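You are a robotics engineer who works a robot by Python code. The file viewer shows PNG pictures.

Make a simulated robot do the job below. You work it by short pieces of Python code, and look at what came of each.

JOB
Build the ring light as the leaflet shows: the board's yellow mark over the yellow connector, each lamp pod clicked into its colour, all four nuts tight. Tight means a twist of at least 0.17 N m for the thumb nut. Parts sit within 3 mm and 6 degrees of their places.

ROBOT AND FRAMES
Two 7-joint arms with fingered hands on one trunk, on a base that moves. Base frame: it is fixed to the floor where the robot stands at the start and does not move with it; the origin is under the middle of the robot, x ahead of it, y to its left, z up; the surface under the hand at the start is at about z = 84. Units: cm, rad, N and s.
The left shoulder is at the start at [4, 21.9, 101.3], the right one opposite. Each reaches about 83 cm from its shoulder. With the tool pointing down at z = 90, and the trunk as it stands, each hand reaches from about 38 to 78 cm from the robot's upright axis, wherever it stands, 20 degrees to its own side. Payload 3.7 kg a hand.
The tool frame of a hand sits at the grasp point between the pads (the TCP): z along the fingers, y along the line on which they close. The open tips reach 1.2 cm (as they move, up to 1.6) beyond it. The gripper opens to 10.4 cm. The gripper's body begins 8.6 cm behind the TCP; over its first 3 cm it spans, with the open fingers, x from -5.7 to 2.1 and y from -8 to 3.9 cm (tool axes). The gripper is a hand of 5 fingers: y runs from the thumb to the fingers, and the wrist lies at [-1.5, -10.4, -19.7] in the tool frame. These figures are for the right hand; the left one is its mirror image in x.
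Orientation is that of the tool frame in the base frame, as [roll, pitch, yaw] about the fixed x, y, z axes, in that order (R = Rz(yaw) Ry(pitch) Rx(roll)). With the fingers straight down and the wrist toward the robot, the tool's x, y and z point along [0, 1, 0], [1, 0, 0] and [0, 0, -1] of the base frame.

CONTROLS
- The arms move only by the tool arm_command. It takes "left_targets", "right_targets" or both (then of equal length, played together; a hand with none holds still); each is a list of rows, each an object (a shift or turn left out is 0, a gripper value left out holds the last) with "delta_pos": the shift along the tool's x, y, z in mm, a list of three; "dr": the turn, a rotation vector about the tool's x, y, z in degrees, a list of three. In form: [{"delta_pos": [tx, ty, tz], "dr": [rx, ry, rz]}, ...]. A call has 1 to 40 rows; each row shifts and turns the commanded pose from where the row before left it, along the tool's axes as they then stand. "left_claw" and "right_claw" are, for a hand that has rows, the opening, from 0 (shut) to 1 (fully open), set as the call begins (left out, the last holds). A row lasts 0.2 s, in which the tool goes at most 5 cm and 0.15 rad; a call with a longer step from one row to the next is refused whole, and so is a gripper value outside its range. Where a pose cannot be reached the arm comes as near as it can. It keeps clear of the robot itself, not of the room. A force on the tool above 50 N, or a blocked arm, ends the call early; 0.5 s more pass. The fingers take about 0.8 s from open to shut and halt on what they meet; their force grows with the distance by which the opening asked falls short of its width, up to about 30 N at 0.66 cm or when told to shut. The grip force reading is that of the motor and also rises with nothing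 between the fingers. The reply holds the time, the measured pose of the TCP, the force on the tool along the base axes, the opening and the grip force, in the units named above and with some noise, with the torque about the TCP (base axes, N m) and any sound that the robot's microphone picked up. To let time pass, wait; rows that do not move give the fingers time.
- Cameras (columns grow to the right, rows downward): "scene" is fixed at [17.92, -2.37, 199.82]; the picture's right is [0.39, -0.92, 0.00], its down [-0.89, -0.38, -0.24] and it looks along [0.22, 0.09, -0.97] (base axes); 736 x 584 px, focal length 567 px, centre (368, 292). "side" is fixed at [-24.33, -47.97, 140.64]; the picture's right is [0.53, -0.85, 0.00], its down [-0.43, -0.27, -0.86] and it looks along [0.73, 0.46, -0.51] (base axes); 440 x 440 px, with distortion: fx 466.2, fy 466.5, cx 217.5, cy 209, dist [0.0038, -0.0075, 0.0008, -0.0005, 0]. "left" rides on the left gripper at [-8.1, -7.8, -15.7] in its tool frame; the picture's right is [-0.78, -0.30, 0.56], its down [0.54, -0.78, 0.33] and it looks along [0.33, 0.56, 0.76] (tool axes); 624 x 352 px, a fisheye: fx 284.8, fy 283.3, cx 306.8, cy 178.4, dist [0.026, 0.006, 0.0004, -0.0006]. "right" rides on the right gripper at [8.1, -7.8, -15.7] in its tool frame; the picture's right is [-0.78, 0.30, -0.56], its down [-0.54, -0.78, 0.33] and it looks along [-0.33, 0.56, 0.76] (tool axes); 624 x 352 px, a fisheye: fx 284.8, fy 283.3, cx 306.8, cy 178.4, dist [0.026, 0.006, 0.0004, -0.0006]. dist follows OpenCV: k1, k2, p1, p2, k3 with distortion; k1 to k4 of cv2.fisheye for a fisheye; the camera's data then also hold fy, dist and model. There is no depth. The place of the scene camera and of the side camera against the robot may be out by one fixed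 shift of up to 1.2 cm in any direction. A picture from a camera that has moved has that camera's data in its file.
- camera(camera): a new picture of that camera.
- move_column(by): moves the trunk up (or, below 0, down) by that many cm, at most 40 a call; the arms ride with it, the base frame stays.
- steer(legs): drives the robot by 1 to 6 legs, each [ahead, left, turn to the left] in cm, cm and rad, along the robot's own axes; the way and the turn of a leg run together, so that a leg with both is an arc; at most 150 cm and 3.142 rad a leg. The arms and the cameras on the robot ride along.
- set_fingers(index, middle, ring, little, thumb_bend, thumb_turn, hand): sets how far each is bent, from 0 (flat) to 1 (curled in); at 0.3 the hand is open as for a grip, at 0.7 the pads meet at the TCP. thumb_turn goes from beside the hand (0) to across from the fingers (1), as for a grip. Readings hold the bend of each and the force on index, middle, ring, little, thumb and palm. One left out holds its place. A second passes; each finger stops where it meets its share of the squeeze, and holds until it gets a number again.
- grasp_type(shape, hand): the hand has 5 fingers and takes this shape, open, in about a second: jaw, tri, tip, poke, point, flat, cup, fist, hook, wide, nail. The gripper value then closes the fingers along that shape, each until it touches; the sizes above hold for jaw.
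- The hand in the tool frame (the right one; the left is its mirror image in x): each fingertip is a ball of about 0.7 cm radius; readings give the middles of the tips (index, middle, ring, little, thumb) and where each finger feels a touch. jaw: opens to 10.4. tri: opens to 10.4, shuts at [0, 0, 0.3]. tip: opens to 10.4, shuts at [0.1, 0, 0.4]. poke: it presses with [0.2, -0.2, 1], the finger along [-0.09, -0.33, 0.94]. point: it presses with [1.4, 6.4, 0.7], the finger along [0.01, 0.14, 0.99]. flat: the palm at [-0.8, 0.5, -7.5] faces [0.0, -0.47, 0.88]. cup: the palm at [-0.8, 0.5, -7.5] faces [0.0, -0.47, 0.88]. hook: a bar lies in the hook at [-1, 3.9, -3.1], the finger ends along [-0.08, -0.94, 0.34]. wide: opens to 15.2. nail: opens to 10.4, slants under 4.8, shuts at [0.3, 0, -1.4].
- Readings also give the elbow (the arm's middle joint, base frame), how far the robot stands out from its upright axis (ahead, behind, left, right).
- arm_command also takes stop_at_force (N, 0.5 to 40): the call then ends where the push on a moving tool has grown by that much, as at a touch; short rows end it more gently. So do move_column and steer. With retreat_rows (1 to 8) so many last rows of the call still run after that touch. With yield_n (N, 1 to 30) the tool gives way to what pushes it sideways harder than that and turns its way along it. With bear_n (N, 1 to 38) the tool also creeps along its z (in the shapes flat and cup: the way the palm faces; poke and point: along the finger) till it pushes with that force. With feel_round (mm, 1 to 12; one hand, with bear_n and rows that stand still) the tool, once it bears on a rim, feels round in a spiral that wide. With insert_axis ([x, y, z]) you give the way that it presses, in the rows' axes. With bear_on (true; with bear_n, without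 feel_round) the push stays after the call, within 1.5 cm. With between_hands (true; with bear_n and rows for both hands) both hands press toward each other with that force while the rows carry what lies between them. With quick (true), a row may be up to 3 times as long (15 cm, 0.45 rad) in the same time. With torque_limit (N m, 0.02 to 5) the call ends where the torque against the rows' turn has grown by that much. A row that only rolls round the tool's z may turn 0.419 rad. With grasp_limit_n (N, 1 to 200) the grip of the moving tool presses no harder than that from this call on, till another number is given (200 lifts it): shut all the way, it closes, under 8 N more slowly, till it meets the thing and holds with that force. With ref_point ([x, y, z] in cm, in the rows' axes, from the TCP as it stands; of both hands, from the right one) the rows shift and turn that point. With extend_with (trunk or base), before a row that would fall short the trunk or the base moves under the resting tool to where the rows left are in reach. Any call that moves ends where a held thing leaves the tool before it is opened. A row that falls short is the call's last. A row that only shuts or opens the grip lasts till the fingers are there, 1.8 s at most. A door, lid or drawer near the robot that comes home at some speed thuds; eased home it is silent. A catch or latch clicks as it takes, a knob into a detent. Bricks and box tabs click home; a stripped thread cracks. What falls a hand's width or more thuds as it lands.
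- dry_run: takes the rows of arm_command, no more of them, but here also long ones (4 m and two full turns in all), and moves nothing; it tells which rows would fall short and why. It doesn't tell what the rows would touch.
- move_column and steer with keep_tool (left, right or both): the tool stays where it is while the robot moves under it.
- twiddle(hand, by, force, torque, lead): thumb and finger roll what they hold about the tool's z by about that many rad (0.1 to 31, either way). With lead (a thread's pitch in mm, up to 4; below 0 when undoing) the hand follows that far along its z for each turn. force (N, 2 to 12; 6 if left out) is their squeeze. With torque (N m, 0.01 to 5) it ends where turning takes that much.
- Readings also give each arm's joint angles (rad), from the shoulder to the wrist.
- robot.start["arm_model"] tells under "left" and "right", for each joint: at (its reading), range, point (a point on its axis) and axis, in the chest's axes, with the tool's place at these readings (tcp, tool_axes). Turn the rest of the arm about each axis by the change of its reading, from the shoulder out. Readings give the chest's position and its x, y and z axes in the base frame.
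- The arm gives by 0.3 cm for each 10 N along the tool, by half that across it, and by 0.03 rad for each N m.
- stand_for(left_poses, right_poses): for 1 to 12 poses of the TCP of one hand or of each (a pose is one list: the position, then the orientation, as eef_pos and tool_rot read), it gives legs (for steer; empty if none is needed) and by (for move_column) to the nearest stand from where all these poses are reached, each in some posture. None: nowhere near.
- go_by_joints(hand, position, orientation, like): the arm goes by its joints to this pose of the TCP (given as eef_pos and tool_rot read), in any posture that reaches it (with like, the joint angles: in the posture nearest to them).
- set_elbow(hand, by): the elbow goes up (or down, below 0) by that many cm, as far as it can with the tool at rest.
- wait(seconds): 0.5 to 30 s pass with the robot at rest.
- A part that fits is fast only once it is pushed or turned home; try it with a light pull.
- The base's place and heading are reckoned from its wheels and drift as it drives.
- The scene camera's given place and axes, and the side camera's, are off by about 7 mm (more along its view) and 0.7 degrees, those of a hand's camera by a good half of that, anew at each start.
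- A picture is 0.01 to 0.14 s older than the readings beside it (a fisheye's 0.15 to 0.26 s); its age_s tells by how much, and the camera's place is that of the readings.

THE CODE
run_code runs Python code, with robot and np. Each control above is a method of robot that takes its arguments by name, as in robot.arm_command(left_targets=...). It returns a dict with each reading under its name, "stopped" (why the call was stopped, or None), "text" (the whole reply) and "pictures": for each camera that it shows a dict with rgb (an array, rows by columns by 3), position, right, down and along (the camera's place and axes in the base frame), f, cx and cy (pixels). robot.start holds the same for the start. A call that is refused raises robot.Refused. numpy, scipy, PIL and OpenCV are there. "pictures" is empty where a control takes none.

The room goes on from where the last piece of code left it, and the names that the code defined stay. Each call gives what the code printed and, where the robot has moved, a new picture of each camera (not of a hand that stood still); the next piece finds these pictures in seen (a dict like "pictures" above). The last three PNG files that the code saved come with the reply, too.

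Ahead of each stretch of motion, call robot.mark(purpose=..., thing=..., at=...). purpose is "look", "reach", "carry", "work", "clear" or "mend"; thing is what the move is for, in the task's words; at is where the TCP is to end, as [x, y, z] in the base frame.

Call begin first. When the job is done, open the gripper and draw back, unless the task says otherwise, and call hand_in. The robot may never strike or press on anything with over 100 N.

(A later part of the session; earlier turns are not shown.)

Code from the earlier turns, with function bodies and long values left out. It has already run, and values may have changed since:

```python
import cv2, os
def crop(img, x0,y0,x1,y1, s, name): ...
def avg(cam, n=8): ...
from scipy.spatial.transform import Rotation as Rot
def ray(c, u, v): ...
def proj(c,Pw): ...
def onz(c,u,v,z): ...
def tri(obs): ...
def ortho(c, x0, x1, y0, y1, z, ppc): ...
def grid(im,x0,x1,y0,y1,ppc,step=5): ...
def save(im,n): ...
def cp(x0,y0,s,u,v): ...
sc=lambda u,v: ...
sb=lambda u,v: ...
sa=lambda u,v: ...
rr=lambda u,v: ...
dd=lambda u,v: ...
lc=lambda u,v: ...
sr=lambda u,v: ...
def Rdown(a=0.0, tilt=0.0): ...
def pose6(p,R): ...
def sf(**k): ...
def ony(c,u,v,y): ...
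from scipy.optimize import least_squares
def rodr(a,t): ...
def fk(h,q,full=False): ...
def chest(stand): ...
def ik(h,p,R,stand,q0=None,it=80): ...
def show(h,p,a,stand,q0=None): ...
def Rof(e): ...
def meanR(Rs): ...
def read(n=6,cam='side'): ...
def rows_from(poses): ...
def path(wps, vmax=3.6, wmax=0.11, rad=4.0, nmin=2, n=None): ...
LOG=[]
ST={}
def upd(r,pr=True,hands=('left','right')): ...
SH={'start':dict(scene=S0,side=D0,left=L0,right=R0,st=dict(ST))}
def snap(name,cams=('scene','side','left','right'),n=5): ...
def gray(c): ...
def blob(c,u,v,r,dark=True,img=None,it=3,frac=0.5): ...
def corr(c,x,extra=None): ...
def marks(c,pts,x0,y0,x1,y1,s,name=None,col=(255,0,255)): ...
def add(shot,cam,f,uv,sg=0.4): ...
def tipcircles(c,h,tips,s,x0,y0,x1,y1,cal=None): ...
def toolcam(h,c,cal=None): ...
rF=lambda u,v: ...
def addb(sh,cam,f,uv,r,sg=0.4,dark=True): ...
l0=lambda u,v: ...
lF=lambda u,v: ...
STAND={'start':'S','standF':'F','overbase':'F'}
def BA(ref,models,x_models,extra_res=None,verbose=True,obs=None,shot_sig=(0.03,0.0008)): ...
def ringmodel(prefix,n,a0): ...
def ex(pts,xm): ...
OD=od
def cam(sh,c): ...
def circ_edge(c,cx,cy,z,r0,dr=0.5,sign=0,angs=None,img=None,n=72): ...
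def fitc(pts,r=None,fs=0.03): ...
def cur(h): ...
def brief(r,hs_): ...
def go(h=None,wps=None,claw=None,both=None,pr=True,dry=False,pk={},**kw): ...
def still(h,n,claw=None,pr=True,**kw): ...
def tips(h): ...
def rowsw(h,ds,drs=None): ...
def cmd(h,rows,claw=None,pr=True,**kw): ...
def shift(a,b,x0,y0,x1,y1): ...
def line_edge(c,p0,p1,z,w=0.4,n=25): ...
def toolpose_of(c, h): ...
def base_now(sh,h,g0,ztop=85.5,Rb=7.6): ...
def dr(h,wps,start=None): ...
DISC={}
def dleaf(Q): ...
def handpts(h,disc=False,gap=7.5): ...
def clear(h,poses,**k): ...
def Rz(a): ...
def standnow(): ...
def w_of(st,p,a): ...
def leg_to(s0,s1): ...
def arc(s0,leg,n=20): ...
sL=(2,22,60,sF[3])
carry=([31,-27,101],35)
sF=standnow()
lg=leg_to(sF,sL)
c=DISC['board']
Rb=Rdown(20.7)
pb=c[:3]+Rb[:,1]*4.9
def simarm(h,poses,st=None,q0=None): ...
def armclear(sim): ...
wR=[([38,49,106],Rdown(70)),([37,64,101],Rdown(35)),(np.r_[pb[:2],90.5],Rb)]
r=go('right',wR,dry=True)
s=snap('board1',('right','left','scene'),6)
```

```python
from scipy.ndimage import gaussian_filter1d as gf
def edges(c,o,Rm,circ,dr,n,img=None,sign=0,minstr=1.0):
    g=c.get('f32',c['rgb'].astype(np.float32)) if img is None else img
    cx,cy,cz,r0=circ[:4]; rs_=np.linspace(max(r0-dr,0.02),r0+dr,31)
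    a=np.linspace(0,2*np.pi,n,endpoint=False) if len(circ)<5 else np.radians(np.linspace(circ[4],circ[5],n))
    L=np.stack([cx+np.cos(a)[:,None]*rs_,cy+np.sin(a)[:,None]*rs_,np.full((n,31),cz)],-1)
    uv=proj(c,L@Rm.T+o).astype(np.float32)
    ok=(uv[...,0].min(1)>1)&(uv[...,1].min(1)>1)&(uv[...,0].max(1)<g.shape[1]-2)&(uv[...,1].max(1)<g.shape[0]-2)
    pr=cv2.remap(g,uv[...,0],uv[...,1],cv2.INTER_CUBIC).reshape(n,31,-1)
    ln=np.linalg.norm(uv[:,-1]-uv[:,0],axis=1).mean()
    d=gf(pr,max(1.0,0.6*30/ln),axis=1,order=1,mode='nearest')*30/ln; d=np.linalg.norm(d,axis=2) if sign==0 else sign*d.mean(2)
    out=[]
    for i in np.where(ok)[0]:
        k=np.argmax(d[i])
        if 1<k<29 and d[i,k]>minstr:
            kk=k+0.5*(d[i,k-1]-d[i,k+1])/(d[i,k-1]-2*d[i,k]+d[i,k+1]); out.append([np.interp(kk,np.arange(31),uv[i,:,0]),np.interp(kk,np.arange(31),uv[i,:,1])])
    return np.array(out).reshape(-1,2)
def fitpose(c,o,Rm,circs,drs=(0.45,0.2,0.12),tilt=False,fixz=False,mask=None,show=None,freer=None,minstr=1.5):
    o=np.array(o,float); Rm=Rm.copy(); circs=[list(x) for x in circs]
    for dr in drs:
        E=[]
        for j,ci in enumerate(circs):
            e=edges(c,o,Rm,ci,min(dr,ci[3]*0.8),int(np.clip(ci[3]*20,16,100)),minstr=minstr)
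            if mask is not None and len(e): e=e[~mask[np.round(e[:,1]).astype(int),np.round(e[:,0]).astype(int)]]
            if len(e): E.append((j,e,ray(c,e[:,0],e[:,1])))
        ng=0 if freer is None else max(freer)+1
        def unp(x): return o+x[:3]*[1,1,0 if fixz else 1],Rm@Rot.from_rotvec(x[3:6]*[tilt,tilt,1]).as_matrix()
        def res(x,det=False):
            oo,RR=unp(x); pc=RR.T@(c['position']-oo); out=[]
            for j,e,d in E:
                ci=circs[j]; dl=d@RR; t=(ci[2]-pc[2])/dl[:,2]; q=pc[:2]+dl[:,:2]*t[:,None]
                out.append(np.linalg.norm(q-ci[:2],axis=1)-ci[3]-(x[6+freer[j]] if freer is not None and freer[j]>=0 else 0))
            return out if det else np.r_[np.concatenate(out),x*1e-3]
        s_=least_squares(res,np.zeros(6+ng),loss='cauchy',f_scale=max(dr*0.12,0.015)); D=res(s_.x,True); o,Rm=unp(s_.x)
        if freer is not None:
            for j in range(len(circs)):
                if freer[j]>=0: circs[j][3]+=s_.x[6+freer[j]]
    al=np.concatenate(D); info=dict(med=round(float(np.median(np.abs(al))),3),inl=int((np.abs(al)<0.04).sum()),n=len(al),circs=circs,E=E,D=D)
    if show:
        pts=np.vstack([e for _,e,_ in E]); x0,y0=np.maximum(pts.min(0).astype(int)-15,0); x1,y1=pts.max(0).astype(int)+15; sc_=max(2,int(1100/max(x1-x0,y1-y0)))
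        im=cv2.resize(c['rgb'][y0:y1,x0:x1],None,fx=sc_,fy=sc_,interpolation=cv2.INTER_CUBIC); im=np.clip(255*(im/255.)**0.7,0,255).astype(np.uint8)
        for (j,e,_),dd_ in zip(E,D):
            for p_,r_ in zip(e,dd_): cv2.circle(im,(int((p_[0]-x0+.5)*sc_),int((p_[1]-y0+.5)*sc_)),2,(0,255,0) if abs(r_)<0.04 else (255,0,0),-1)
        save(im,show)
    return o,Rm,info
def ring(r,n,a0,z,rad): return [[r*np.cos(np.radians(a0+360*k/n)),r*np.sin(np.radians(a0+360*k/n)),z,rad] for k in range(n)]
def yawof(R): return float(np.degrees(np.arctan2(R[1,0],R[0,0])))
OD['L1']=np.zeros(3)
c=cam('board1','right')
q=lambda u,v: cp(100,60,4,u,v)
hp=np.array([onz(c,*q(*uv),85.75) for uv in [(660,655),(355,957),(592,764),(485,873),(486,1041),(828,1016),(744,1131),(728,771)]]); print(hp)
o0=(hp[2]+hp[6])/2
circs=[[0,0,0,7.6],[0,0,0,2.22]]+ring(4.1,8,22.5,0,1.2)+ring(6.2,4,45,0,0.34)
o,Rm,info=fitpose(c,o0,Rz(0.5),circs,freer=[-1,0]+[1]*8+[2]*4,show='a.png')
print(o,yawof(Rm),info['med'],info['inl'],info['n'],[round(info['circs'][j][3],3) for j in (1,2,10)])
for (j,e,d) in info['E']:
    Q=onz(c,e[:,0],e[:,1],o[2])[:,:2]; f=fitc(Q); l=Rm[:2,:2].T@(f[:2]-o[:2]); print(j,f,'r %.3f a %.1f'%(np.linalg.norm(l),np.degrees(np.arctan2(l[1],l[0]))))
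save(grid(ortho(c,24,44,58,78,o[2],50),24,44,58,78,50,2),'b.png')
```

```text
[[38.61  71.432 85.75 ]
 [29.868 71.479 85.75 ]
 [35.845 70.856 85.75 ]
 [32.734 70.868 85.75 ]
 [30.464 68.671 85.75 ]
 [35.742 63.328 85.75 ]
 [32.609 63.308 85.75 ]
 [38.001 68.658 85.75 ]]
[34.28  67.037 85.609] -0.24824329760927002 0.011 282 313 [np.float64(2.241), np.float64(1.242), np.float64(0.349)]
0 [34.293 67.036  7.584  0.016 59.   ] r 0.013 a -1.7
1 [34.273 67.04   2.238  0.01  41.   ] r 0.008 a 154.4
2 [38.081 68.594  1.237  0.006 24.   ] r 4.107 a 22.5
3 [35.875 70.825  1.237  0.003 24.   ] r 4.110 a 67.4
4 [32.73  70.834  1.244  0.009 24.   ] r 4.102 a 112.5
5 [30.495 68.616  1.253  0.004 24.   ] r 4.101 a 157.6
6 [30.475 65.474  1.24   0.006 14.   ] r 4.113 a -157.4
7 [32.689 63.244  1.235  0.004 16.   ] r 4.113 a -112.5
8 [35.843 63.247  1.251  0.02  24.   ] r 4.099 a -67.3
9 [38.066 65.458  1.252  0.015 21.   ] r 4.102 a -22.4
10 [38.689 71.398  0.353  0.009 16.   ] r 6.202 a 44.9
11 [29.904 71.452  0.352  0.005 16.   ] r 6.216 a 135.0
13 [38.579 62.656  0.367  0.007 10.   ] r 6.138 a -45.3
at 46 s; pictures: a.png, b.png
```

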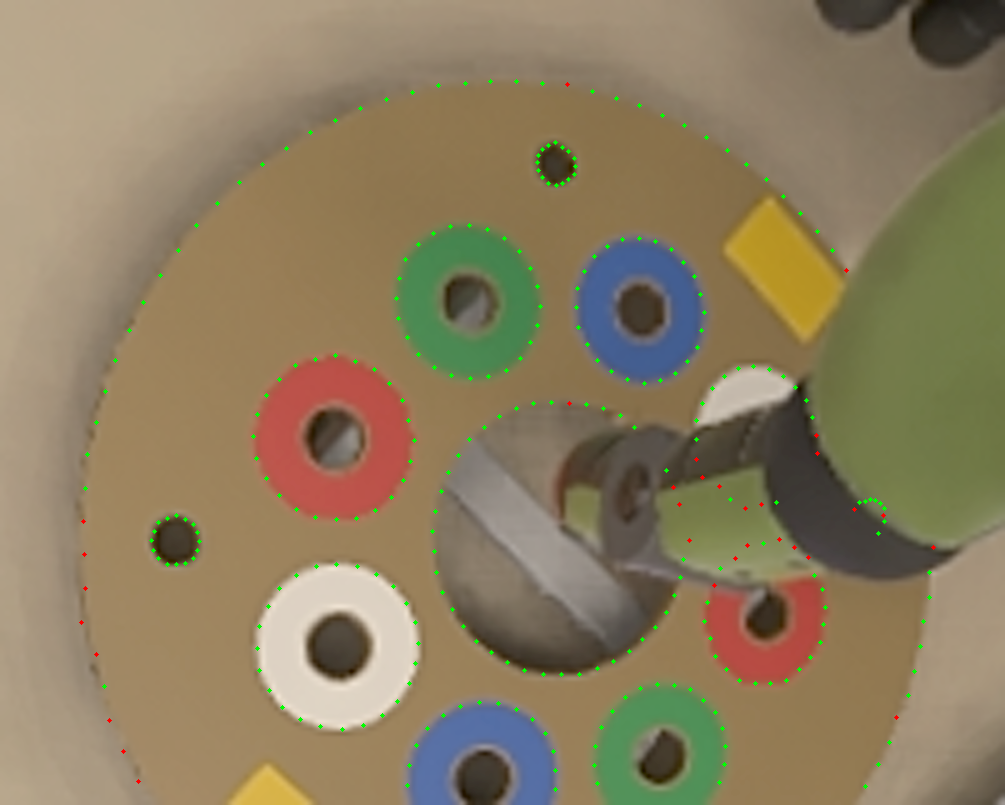

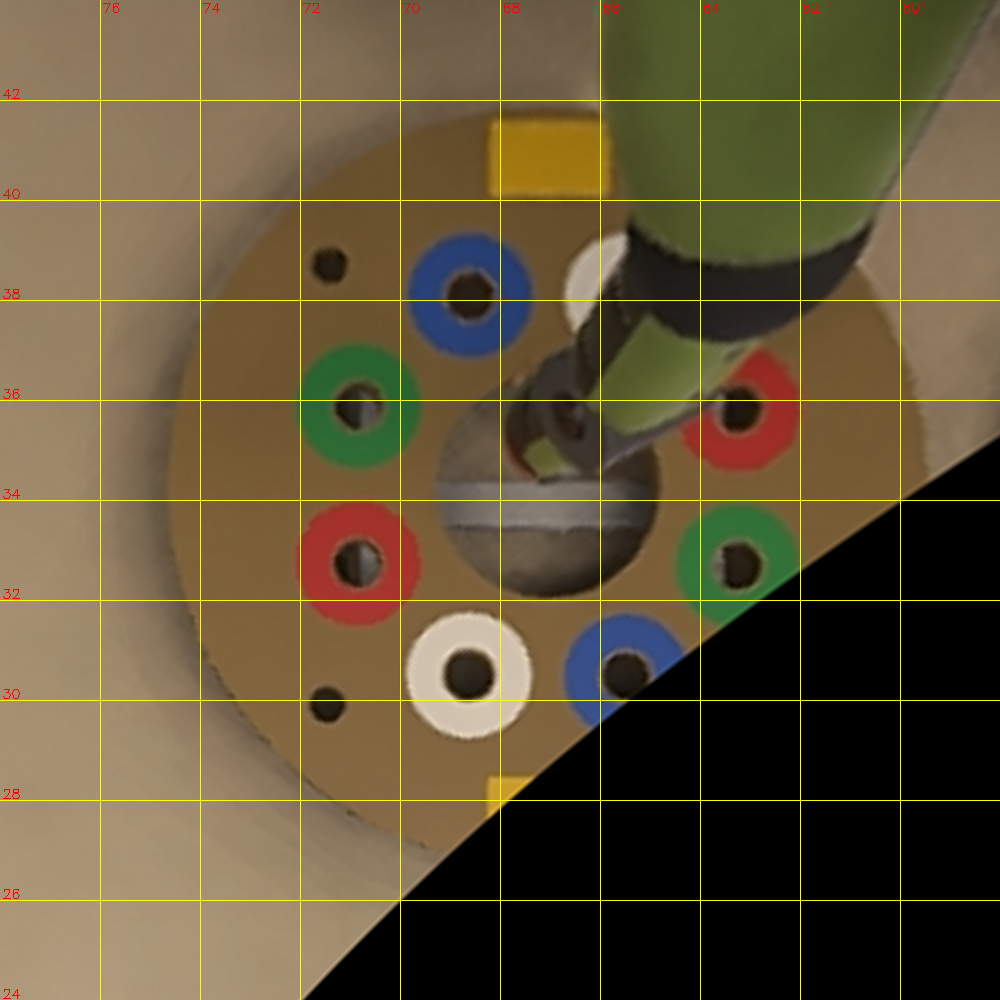

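```python
BOARD=[[0,0,0,7.59],[0,0,0,2.24]]+ring(4.105,8,22.5,0,1.243)+ring(6.2,4,45,0,0.35)
oB=o.copy(); Rb=Rdown(19.75); pb=oB+Rb[:,1]*4.92-Rb[:,0]*0.1
pc,Rc=toolpose_of(SH['board1']['right'],'right'); p,R=cur('right'); print(pc-p)
off=(p-pc)*0.5
go('right',[(np.r_[pb[:2],87.6]+off,Rb),(np.r_[pb[:2],86.9]+off,Rb)],claw=0.43,pk=dict(vmax=1.6,rad=1),pr=False)
s=snap('board2',('right',),4); STAND['board2']='L1'
o,Rm,info=fitpose(cam('board2','right'),oB,Rz(-0.25),BOARD); pc,Rc=toolpose_of(s['right'],'right'); lb=Rc.T@(o-pc); print(o,yawof(Rm),info['med'],info['inl'],'in tool',lb,ST['right_fingertips'])
want=np.array([0.1,-4.92,-0.1])
p,R=cur('right'); tgt=p+R@(lb-want)
go('right',[(tgt+[0,0,0.6],Rb),(tgt,Rb)],pk=dict(vmax=0.5,rad=0.3),stop_at_force=4)
s=snap('board3',('right',),4); STAND['board3']='L1'
o,Rm,info=fitpose(cam('board3','right'),oB,Rz(-0.25),BOARD,show='a.png'); pc,Rc=toolpose_of(s['right'],'right'); lb=Rc.T@(o-pc); print(o,yawof(Rm),info['med'],info['inl'],'in tool',lb)
```

```text
[-0.114  0.014  0.049]
[34.336 67.295 85.429] -0.2299830377184501 0.01 271 in tool [ 0.255 -4.855  1.356] [[0.63, 3.98, 0.4], [-1.12, 3.96, 0.45], [-2.58, 4.01, 0.15], [-4.31, 4.25, -1.17], [-0.07, -4.12, 0.29]]
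t 48.9 stopped: None
   right_eef_pos: [39.02, 68.71, 85.58]
   right_tool_rot: [3.141, -0.004, 1.911]
   right_wrist_force: [1.0, 0.2, 2.4]
   right_ft_torque: [-0.02, 0.11, 0.02]
   right_finger_gap: 6.82
   right_grip_force: 0.0
   right_finger forces: [0.0, 0.0, 0.1, 0.0, 2.6, 0.0]
   right_fingertips: [[0.63, 3.98, 0.4], [-1.12, 3.96, 0.45], [-2.58, 4.01, 0.15], [-4.38, 4.27, -1.21], [-0.07, -4.12, 0.29]]
   right_touch: [-, -, -, -, [0.4, -4.67, 1.29]]
   right_joint angles: [1.443, 0.225, -1.566, 1.321, 0.824, -1.653, 1.778]
   right_elbow: [43.63, 37.87, 107.37]
  >> right joints allow a turn about the tool's z of: [1.047, -2.618]
[34.261 67.19  85.586] -0.3145208188095483 0.012 253 in tool [ 0.091 -5.015 -0.005]
at 49 s; pictures: scene, right, side, a.png
```

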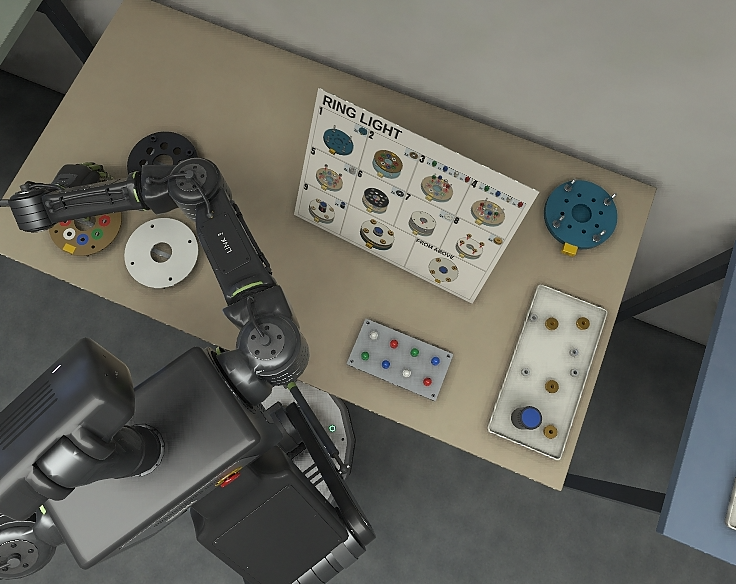

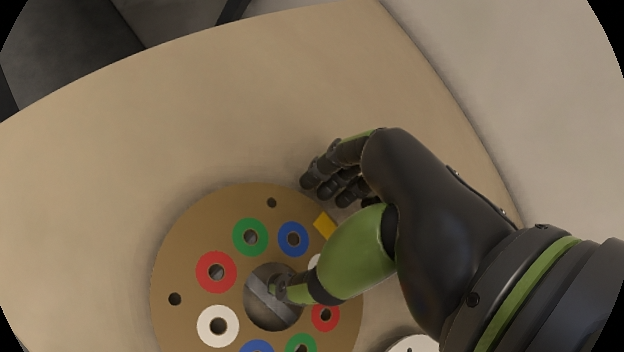

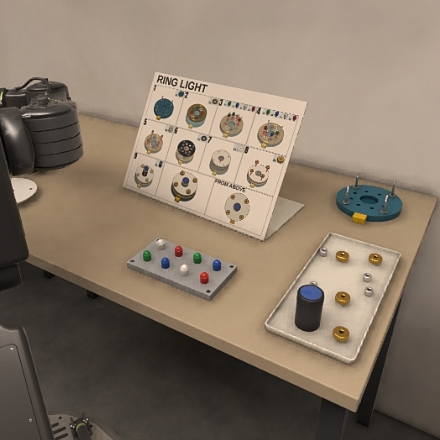

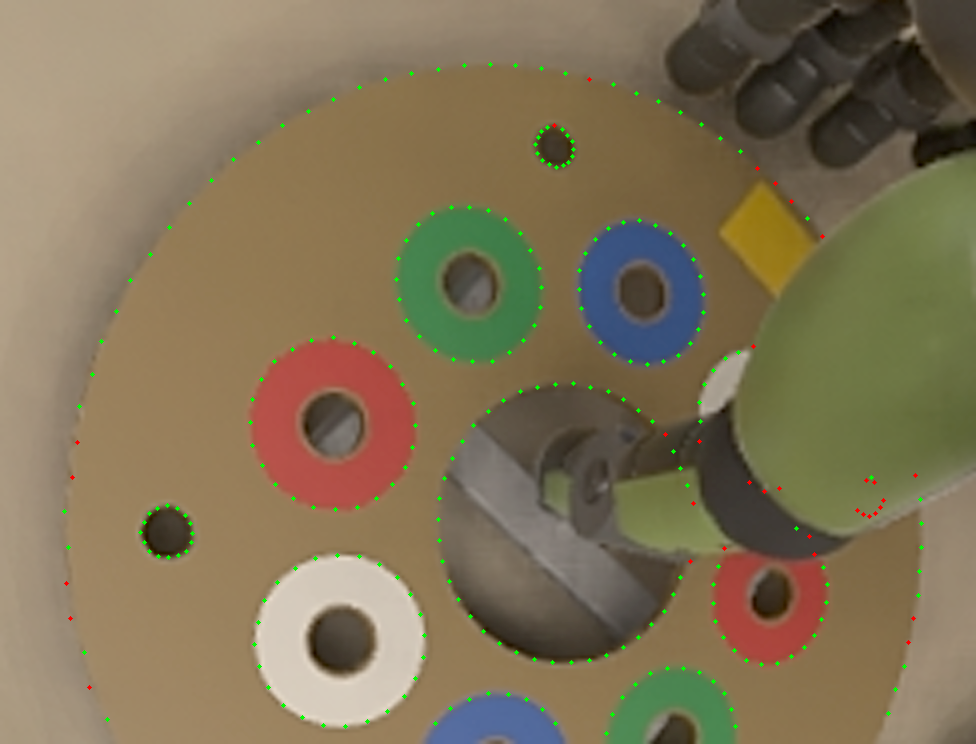

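```python
still('right',5,claw=0.0,grasp_limit_n=15)
s=snap('board4',('right',),4); STAND['board4']='L1'
o,Rm,info=fitpose(cam('board4','right'),o,Rm,BOARD,tilt=True,show='a.png'); pc,Rc=toolpose_of(s['right'],'right'); lb=Rc.T@(o-pc); print(o,yawof(Rm),Rm[:,2],info['med'],info['inl'],'in tool',lb)
```

```text
t 51.2 stopped: None
   right_eef_pos: [39.21, 68.83, 85.34]
   right_tool_rot: [3.137, -0.002, 1.908]
   right_wrist_force: [4.6, 1.7, -0.2]
   right_mean force: [1.43, 0.18, 1.46]
   right_ft_torque: [0.03, -0.06, -0.06]
   right_finger_gap: 3.24
   right_grip_force: 14.9
   right_finger forces: [13.4, 1.8, 0.4, 1.4, 12.6, 0.0]
   right_fingertips: [[0.66, 2.39, 0.42], [-1.14, 1.64, 0.26], [-2.79, 1.94, -0.11], [-4.26, 1.85, -1.2], [0.01, -2.51, 0.23]]
   right_touch: [[0.7, 2.85, -1.13], [-1.01, 2.66, -1.15], [-2.63, 2.3, -1.17], [-4.06, 1.55, -1.17], [-0.01, -2.5, -0.81]]
   right_joint angles: [1.442, 0.223, -1.569, 1.318, 0.819, -1.653, 1.78]
   right_elbow: [43.27, 37.79, 107.14]
  >> right joints allow a turn about the tool's z of: [1.047, -2.618]
[34.131 67.076 85.638] -2.1627579827053784 [-0.032 -0.012  0.999] 0.056 68 in tool [ 0.037 -5.462 -0.167]
at 51 s; pictures: scene, right, side, a.png
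```

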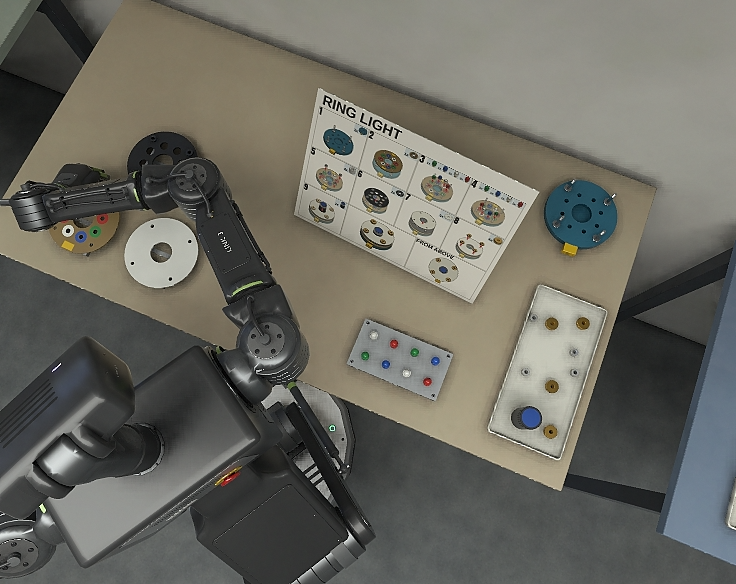

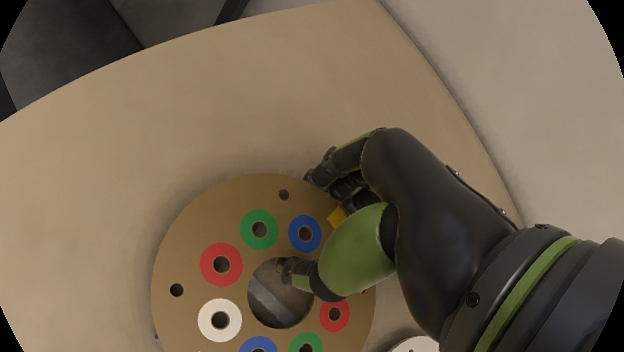

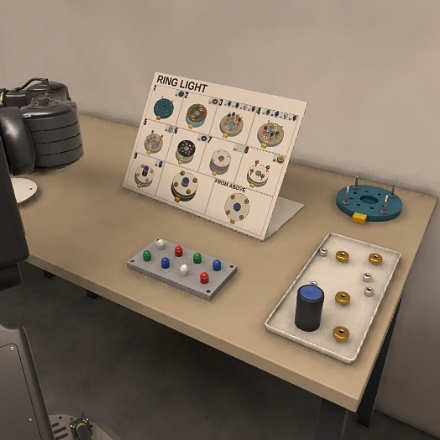

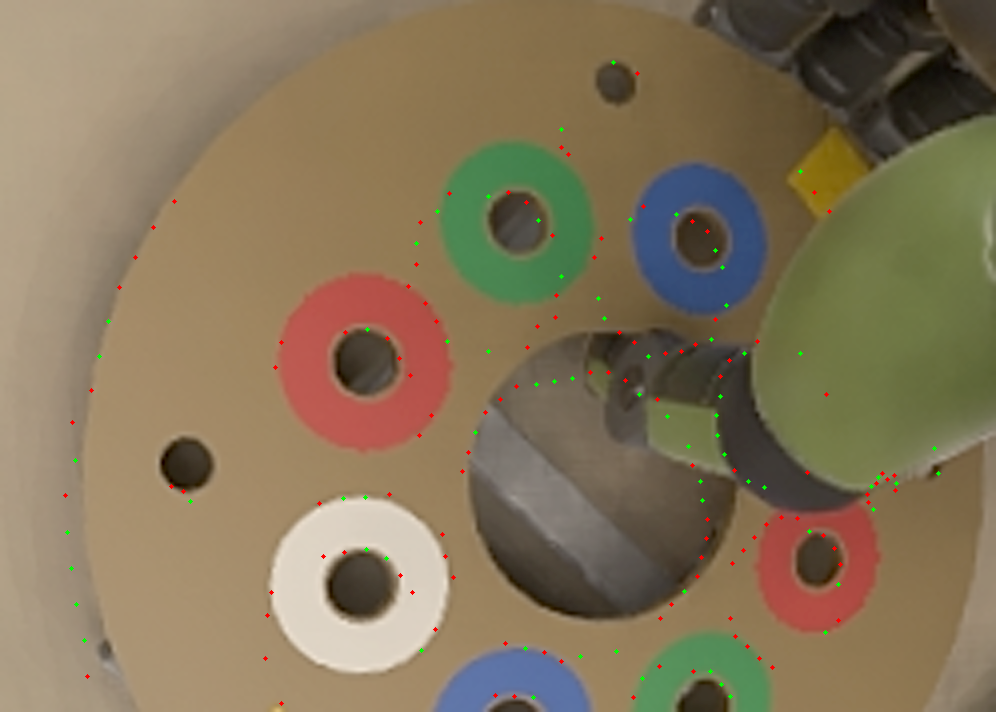

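```python
def pnp(c,L,uv,o,Rm):
    L=np.array(L,float); uv=np.array(uv,float)
    s_=least_squares(lambda x:(proj(c,L@(Rm@Rot.from_rotvec(x[3:]).as_matrix()).T+o+x[:3])-uv).ravel(),np.zeros(6))
    return o+s_.x[:3],Rm@Rot.from_rotvec(s_.x[3:]).as_matrix(),np.abs(s_.fun).max()
def boardinit(c,o,Rm):
    # coloured rings by hue
    hsv=cv2.cvtColor(c['rgb'],cv2.COLOR_RGB2HSV).astype(int); H,S_,V=hsv[...,0],hsv[...,1],hsv[...,2]
    M={'blue':(H>102)&(H<125)&(S_>110)&(V>30),'green':(H>55)&(H<80)&(S_>90)&(V>30),'red':((H<6)|(H>172))&(S_>130)&(V>40)}
    col=['blue','green','red','white','blue','green','red','white']; L=[];U=[]
    for k in range(8):
        if col[k]=='white': continue
        l=np.array(BOARD[2+k][:3]); u=proj(c,Rm@l+o)
        cs,_=cv2.findContours(M[col[k]].astype(np.uint8),cv2.RETR_EXTERNAL,cv2.CHAIN_APPROX_NONE)
        best=None
        for ct in cs:
            if len(ct)<40: continue
            (ex,ey),(a,b),_=cv2.fitEllipse(ct); 
            if cv2.contourArea(ct)<0.93*np.pi*a*b/4 or min(a,b)/max(a,b)<0.6: continue
            d=np.hypot(ex-u[0],ey-u[1])
            if d<40 and (best is None or d<best[0]): best=(d,ex,ey)
        if best: L.append(l);U.append(best[1:])
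    return pnp(c,L,U,o,Rm),len(L)
def intool(sh,o,Rm,h='right'):
    pc,Rc=toolpose_of(SH[sh][h],h); return Rc.T@(o-pc),Rc.T@Rm
c=cam('board4','right')
(o,Rm,e),n=boardinit(c,oB+[0,0,0.8],Rz(0)); print(o,e,n)
o,Rm,info=fitpose(c,o,Rm,BOARD,tilt=True,show='a.png'); lb,lR=intool('board4',o,Rm)
print(o,yawof(Rm),Rm[:,2],info['med'],info['inl'],'in tool',lb,lR[:,2])
s=snap('board4',('right','left'),4)
crop(s['left']['rgb'],460,60,570,170,10,'b.png')
```

```text
[34.602 67.489 86.556] 0.271834301287754 4
[34.71  67.437 86.386] -2.7567519964982865 [-0.086  0.013  0.996] 0.009 264 in tool [ 0.186 -4.794 -0.913] [ 0.042 -0.073 -0.996]
at 51 s; pictures: a.png, b.png
```

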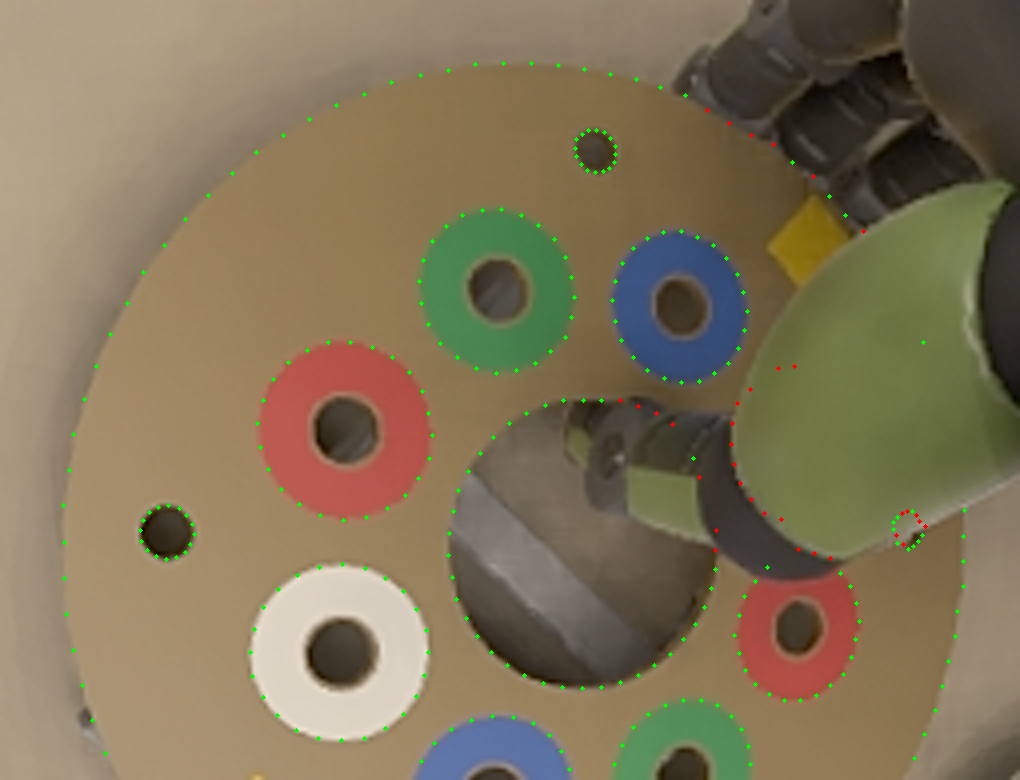

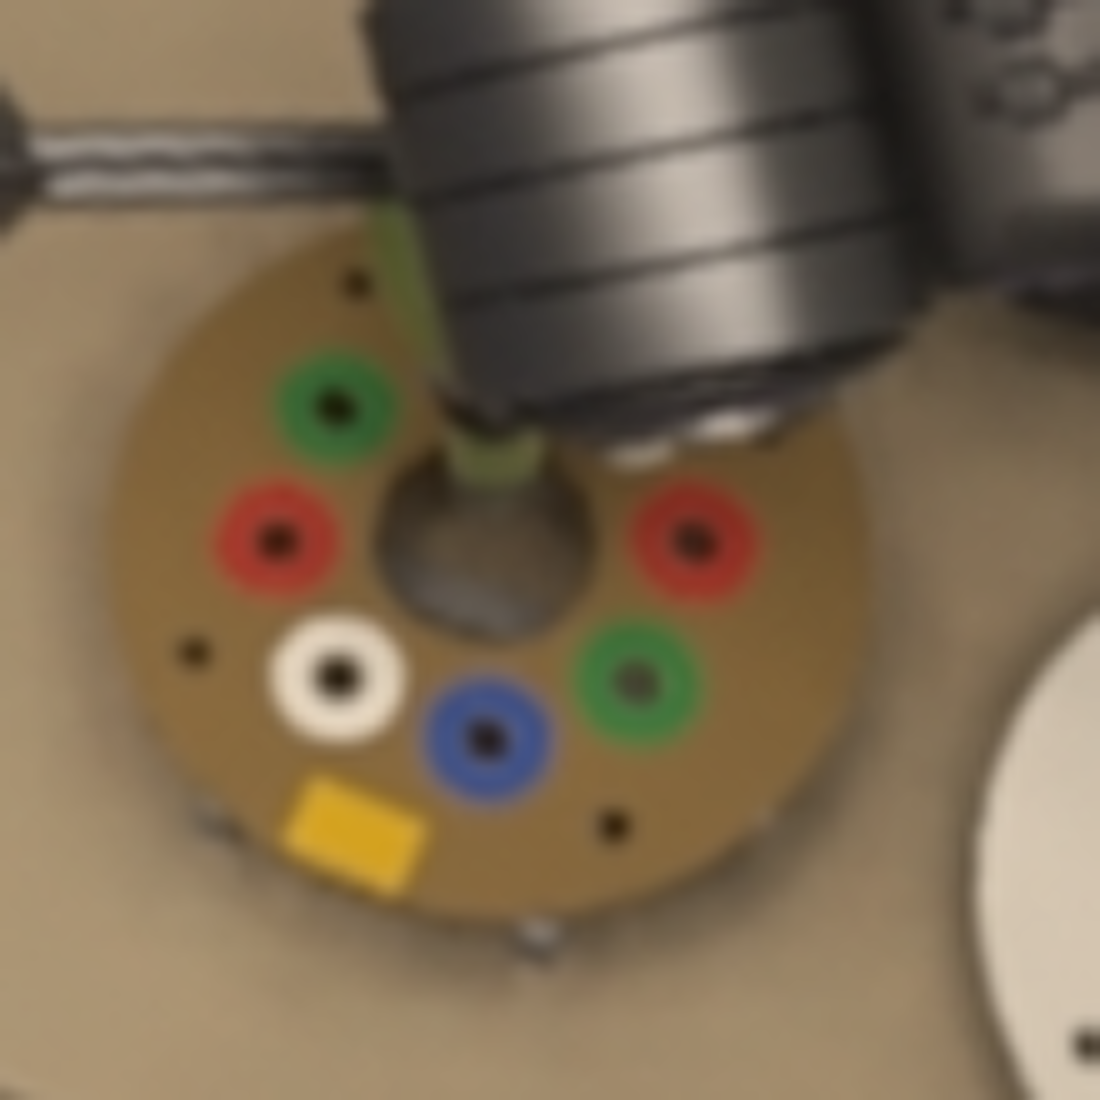

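```python
robot.mark(purpose='carry',thing='board',at=[81.3,-25.4,92])
p,R=cur('right')
cmd('right',rowsw('right',[[0.08,0.03,.3],[0,0,.6],[0,0,1.0],[0,0,1.2],[0,0,1.0],[0,0,.5],[0,0,0],[0,0,0]]))
def held(sh,model,lb,lR,init=None,show='a.png',**k):
    c=cam(sh,'right'); pc,Rc=toolpose_of(SH[sh]['right'],'right'); o,Rm=pc+Rc@lb,Rc@lR
    if init: (o,Rm,e),n=init(c,o,Rm)
    o,Rm,info=fitpose(c,o,Rm,model,tilt=True,show=show,**k); l2,R2=intool(sh,o,Rm)
    print('held: world',o,'yaw %.2f'%yawof(Rm),'n',Rm[:,2],'fit',info['med'],info['inl'],'/',info['n'],'| in tool',l2,R2[:,2],R2[:,0])
    return l2,R2,o,Rm
s=snap('board5',('right',),4); STAND['board5']='L1'
print(lb,lR[:,2],lR[:,0])
lb,lR,o,Rm=held('board5',BOARD,lb,lR,boardinit)
```

```text
t 53.0 stopped: None
   right_eef_pos: [39.02, 68.78, 90.21]
   right_tool_rot: [-3.134, -0.002, 1.912]
   right_wrist_force: [-1.0, 0.5, 2.4]
   right_mean force: [-0.68, -0.03, 1.59]
   right_ft_torque: [-0.11, 0.22, -0.02]
   right_finger_gap: 1.41
   right_grip_force: 15.0
   right_finger forces: [11.9, 0.0, 0.1, 0.0, 13.0, 0.0]
   right_fingertips: [[0.62, 0.5, 0.17], [-1.15, 0.49, 0.18], [-2.79, 1.94, -0.11], [-4.22, 1.5, -1.18], [-0.17, -1.46, 0.11]]
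   right_touch: [[0.89, 2.15, -5.1], -, -, -, [-0.01, -1.93, -1.74]]
   right_joint angles: [1.506, 0.227, -1.51, 1.33, 0.867, -1.721, 1.73]
   right_elbow: [43.62, 37.84, 109.03]
  >> right joints allow a turn about the tool's z of: [1.047, -2.618]
[ 0.186 -4.794 -0.913] [ 0.042 -0.073 -0.996] [-0.376  0.923 -0.084]
held: world [35.703 67.401 90.35 ] yaw -2.25 n [-0.594 -0.282  0.753] fit 0.013 298 / 358 | in tool [-0.138 -3.681 -0.369] [-0.067 -0.66  -0.749] [-0.292  0.73  -0.617]
at 53 s; pictures: scene, right, side, a.png
```

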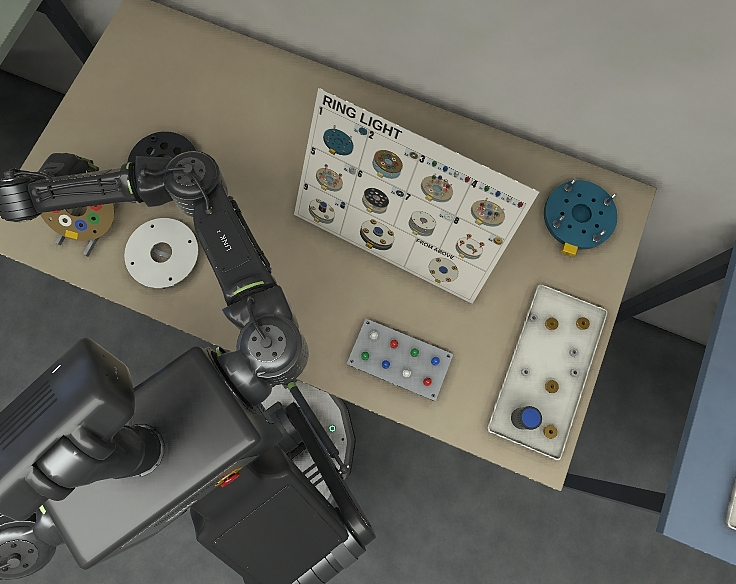

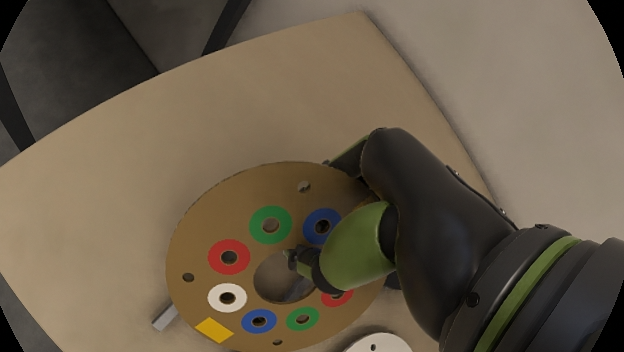

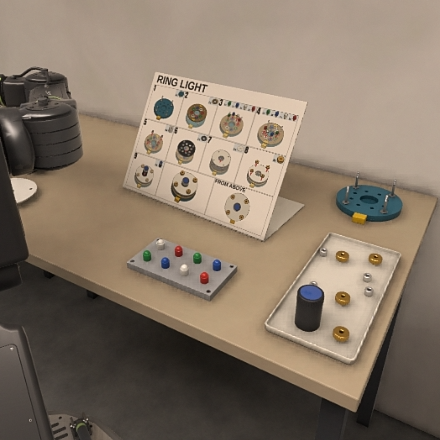

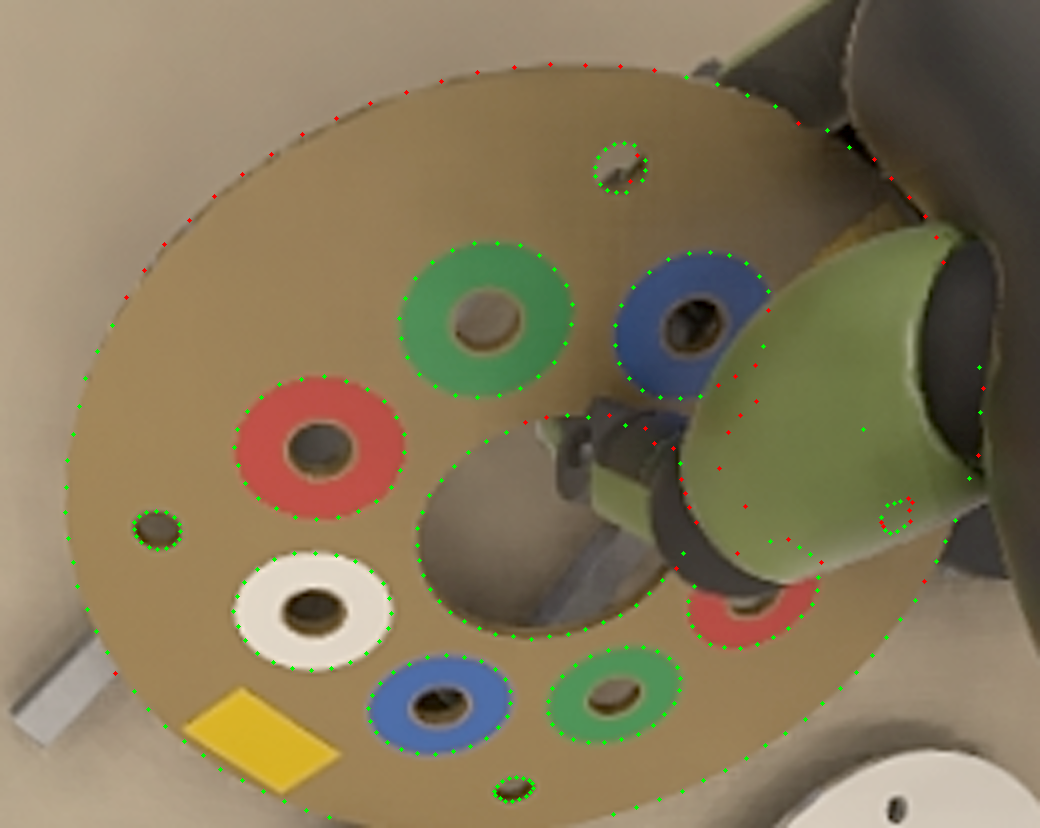

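```python
robot.mark(purpose='mend',thing='board',at=[41,69.6,86])
p,R=cur('right'); f=R[:,1]*[1,1,0]
cmd('right',rowsw('right',[f*0.2+[0,0,-.35],f*0.3+[0,0,-.6],f*0.3+[0,0,-.6],f*0.25+[0,0,-.55],f*0.15+[0,0,-.3],[0,0,0],[0,0,0]]),claw=0.21,stop_at_force=6)
s=snap('board6',('right',),4); STAND['board6']='L1'
lb,lR,o,Rm=held('board6',BOARD,lb,lR,boardinit)
```

```text
t 55.1 stopped: None
   right_eef_pos: [40.22, 69.22, 87.74]
   right_tool_rot: [-3.14, -0.002, 1.909]
   right_wrist_force: [0.1, 0.8, 0.2]
   right_mean force: [0.08, 0.17, 0.14]
   right_ft_torque: [-0.04, 0.07, -0.01]
   right_finger_gap: 2.56
   right_grip_force: 1.7
   right_finger forces: [1.8, 0.0, 0.1, 0.0, 1.5, 0.1]
   right_fingertips: [[0.6, 2.06, 0.36], [-1.08, 1.83, 0.37], [-2.81, 1.54, 0.02], [-4.3, 1.82, -1.13], [-0.18, -2.15, 0.31]]
   right_touch: [[0.8, 2.95, -3.0], -, -, -, [-0.02, -2.07, -1.2]]
   right_joint angles: [1.468, 0.232, -1.527, 1.293, 0.831, -1.667, 1.719]
   right_elbow: [43.63, 37.32, 107.98]
  >> right joints allow a turn about the tool's z of: [0.873, -2.443]
held: world [36.295 67.84  88.356] yaw 5.10 n [-0.391 -0.039  0.92 ] fit 0.009 282 / 320 | in tool [-0.073 -4.126 -0.638] [ 0.095 -0.384 -0.918] [-0.228  0.89  -0.395]
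at 55 s; pictures: scene, right, side, a.png
```

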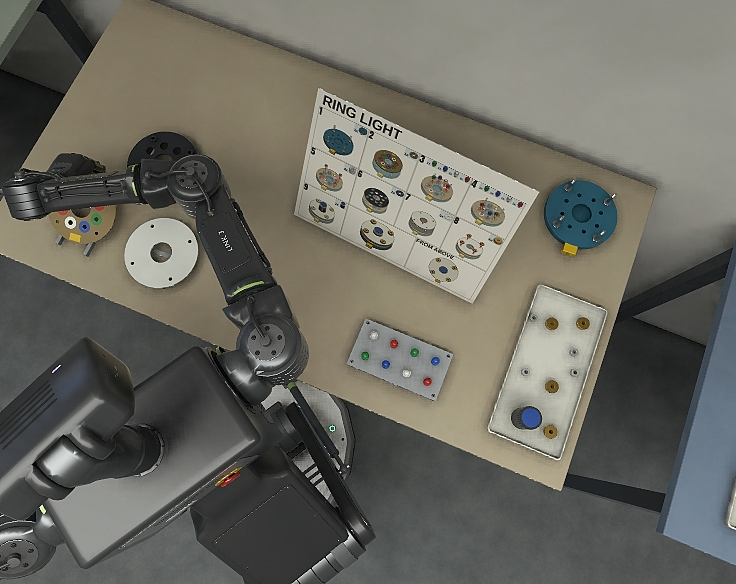

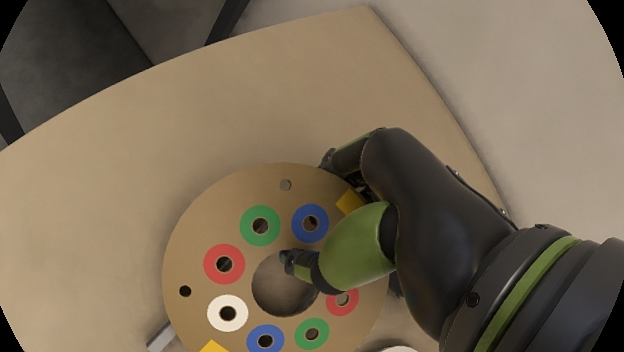

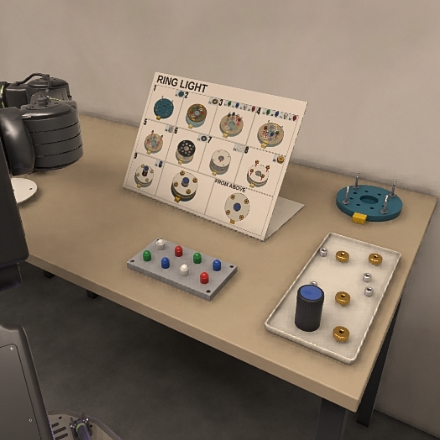

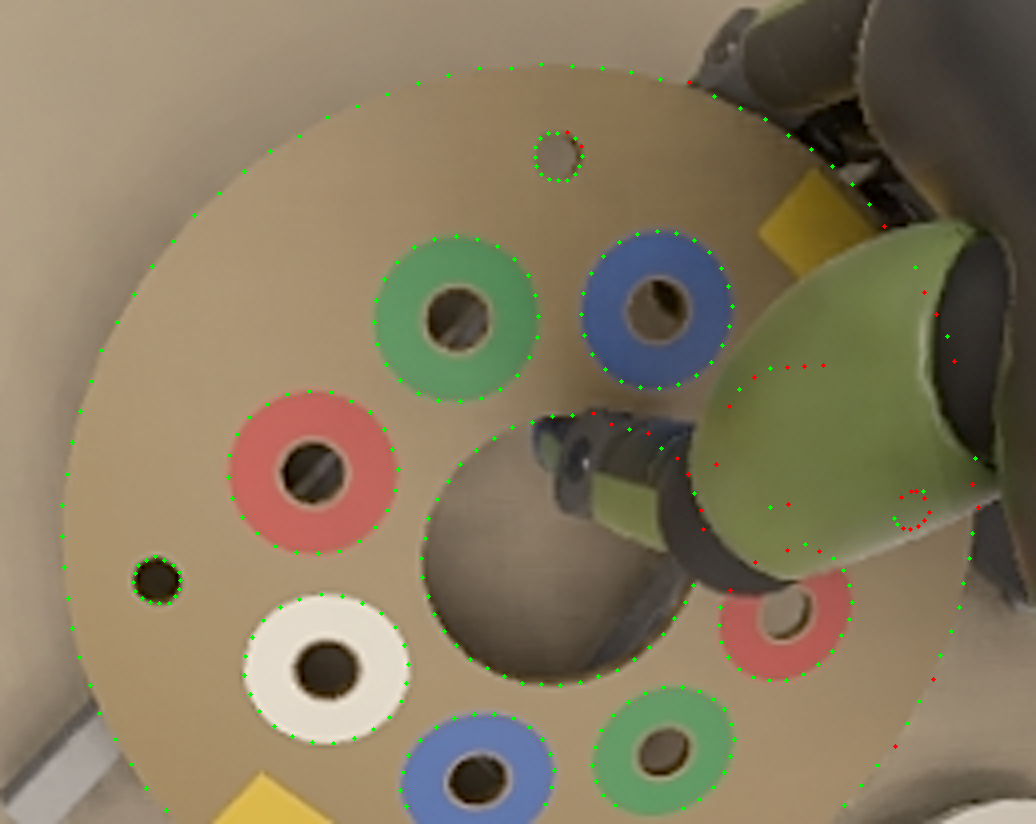

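```python
p,R=cur('right'); f=R[:,1]*[1,1,0]
cmd('right',rowsw('right',[f*0.2+[0,0,-.4],f*0.25+[0,0,-.5],f*0.2+[0,0,-.4]]),claw=0.29,stop_at_force=6,pr=False); print(ST['stopped'],ST['right_touch'] if 'right_touch' in ST else '')
cmd('right',rowsw('right',[f*0.2+[0,0,-.15],f*0.15+[0,0,-.1],[0,0,0],[0,0,0]]),claw=0.42,stop_at_force=6)
s=snap('board7',('right','scene'),4); STAND['board7']='L1'
lb,lR,o,Rm=held('board7',BOARD,np.array([0,-4.7,0.6]),cur('right')[1].T@Rz(3),boardinit)
crop(s['scene']['rgb'],30,160,150,280,8,'b.png')
```

```text
None [[0.8, 2.95, -3.0], None, None, None, [-0.02, -2.07, -1.2]]
t 57.2 stopped: None
   right_eef_pos: [41.29, 69.65, 86.01]
   right_tool_rot: [-3.142, -0.001, 1.909]
   right_wrist_force: [-1.3, -0.4, 0.0]
   right_mean force: [-0.21, -0.21, -0.12]
   right_ft_torque: [0.0, -0.02, 0.03]
   right_finger_gap: 6.44
   right_grip_force: 0.0
   right_finger forces: [0.0, 0.0, 0.0, 0.0, 0.1, 0.1]
   right_fingertips: [[0.61, 3.87, 0.41], [-1.17, 3.87, 0.39], [-2.81, 3.91, 0.0], [-4.23, 4.06, -1.18], [-0.04, -3.98, 0.26]]
   right_joint angles: [1.456, 0.232, -1.559, 1.255, 0.829, -1.614, 1.716]
   right_elbow: [43.63, 37.58, 107.32]
  >> right joints allow a turn about the tool's z of: [0.873, -2.443]
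held: world [36.257 67.917 85.446] yaw 6.66 n [ 0.004 -0.002  1.   ] fit 0.009 254 / 277 | in tool [-0.029 -5.299  0.568] [-0.001  0.003 -1.   ] [-0.224  0.975  0.004]
at 57 s; pictures: scene, right, side, a.png, b.png
```

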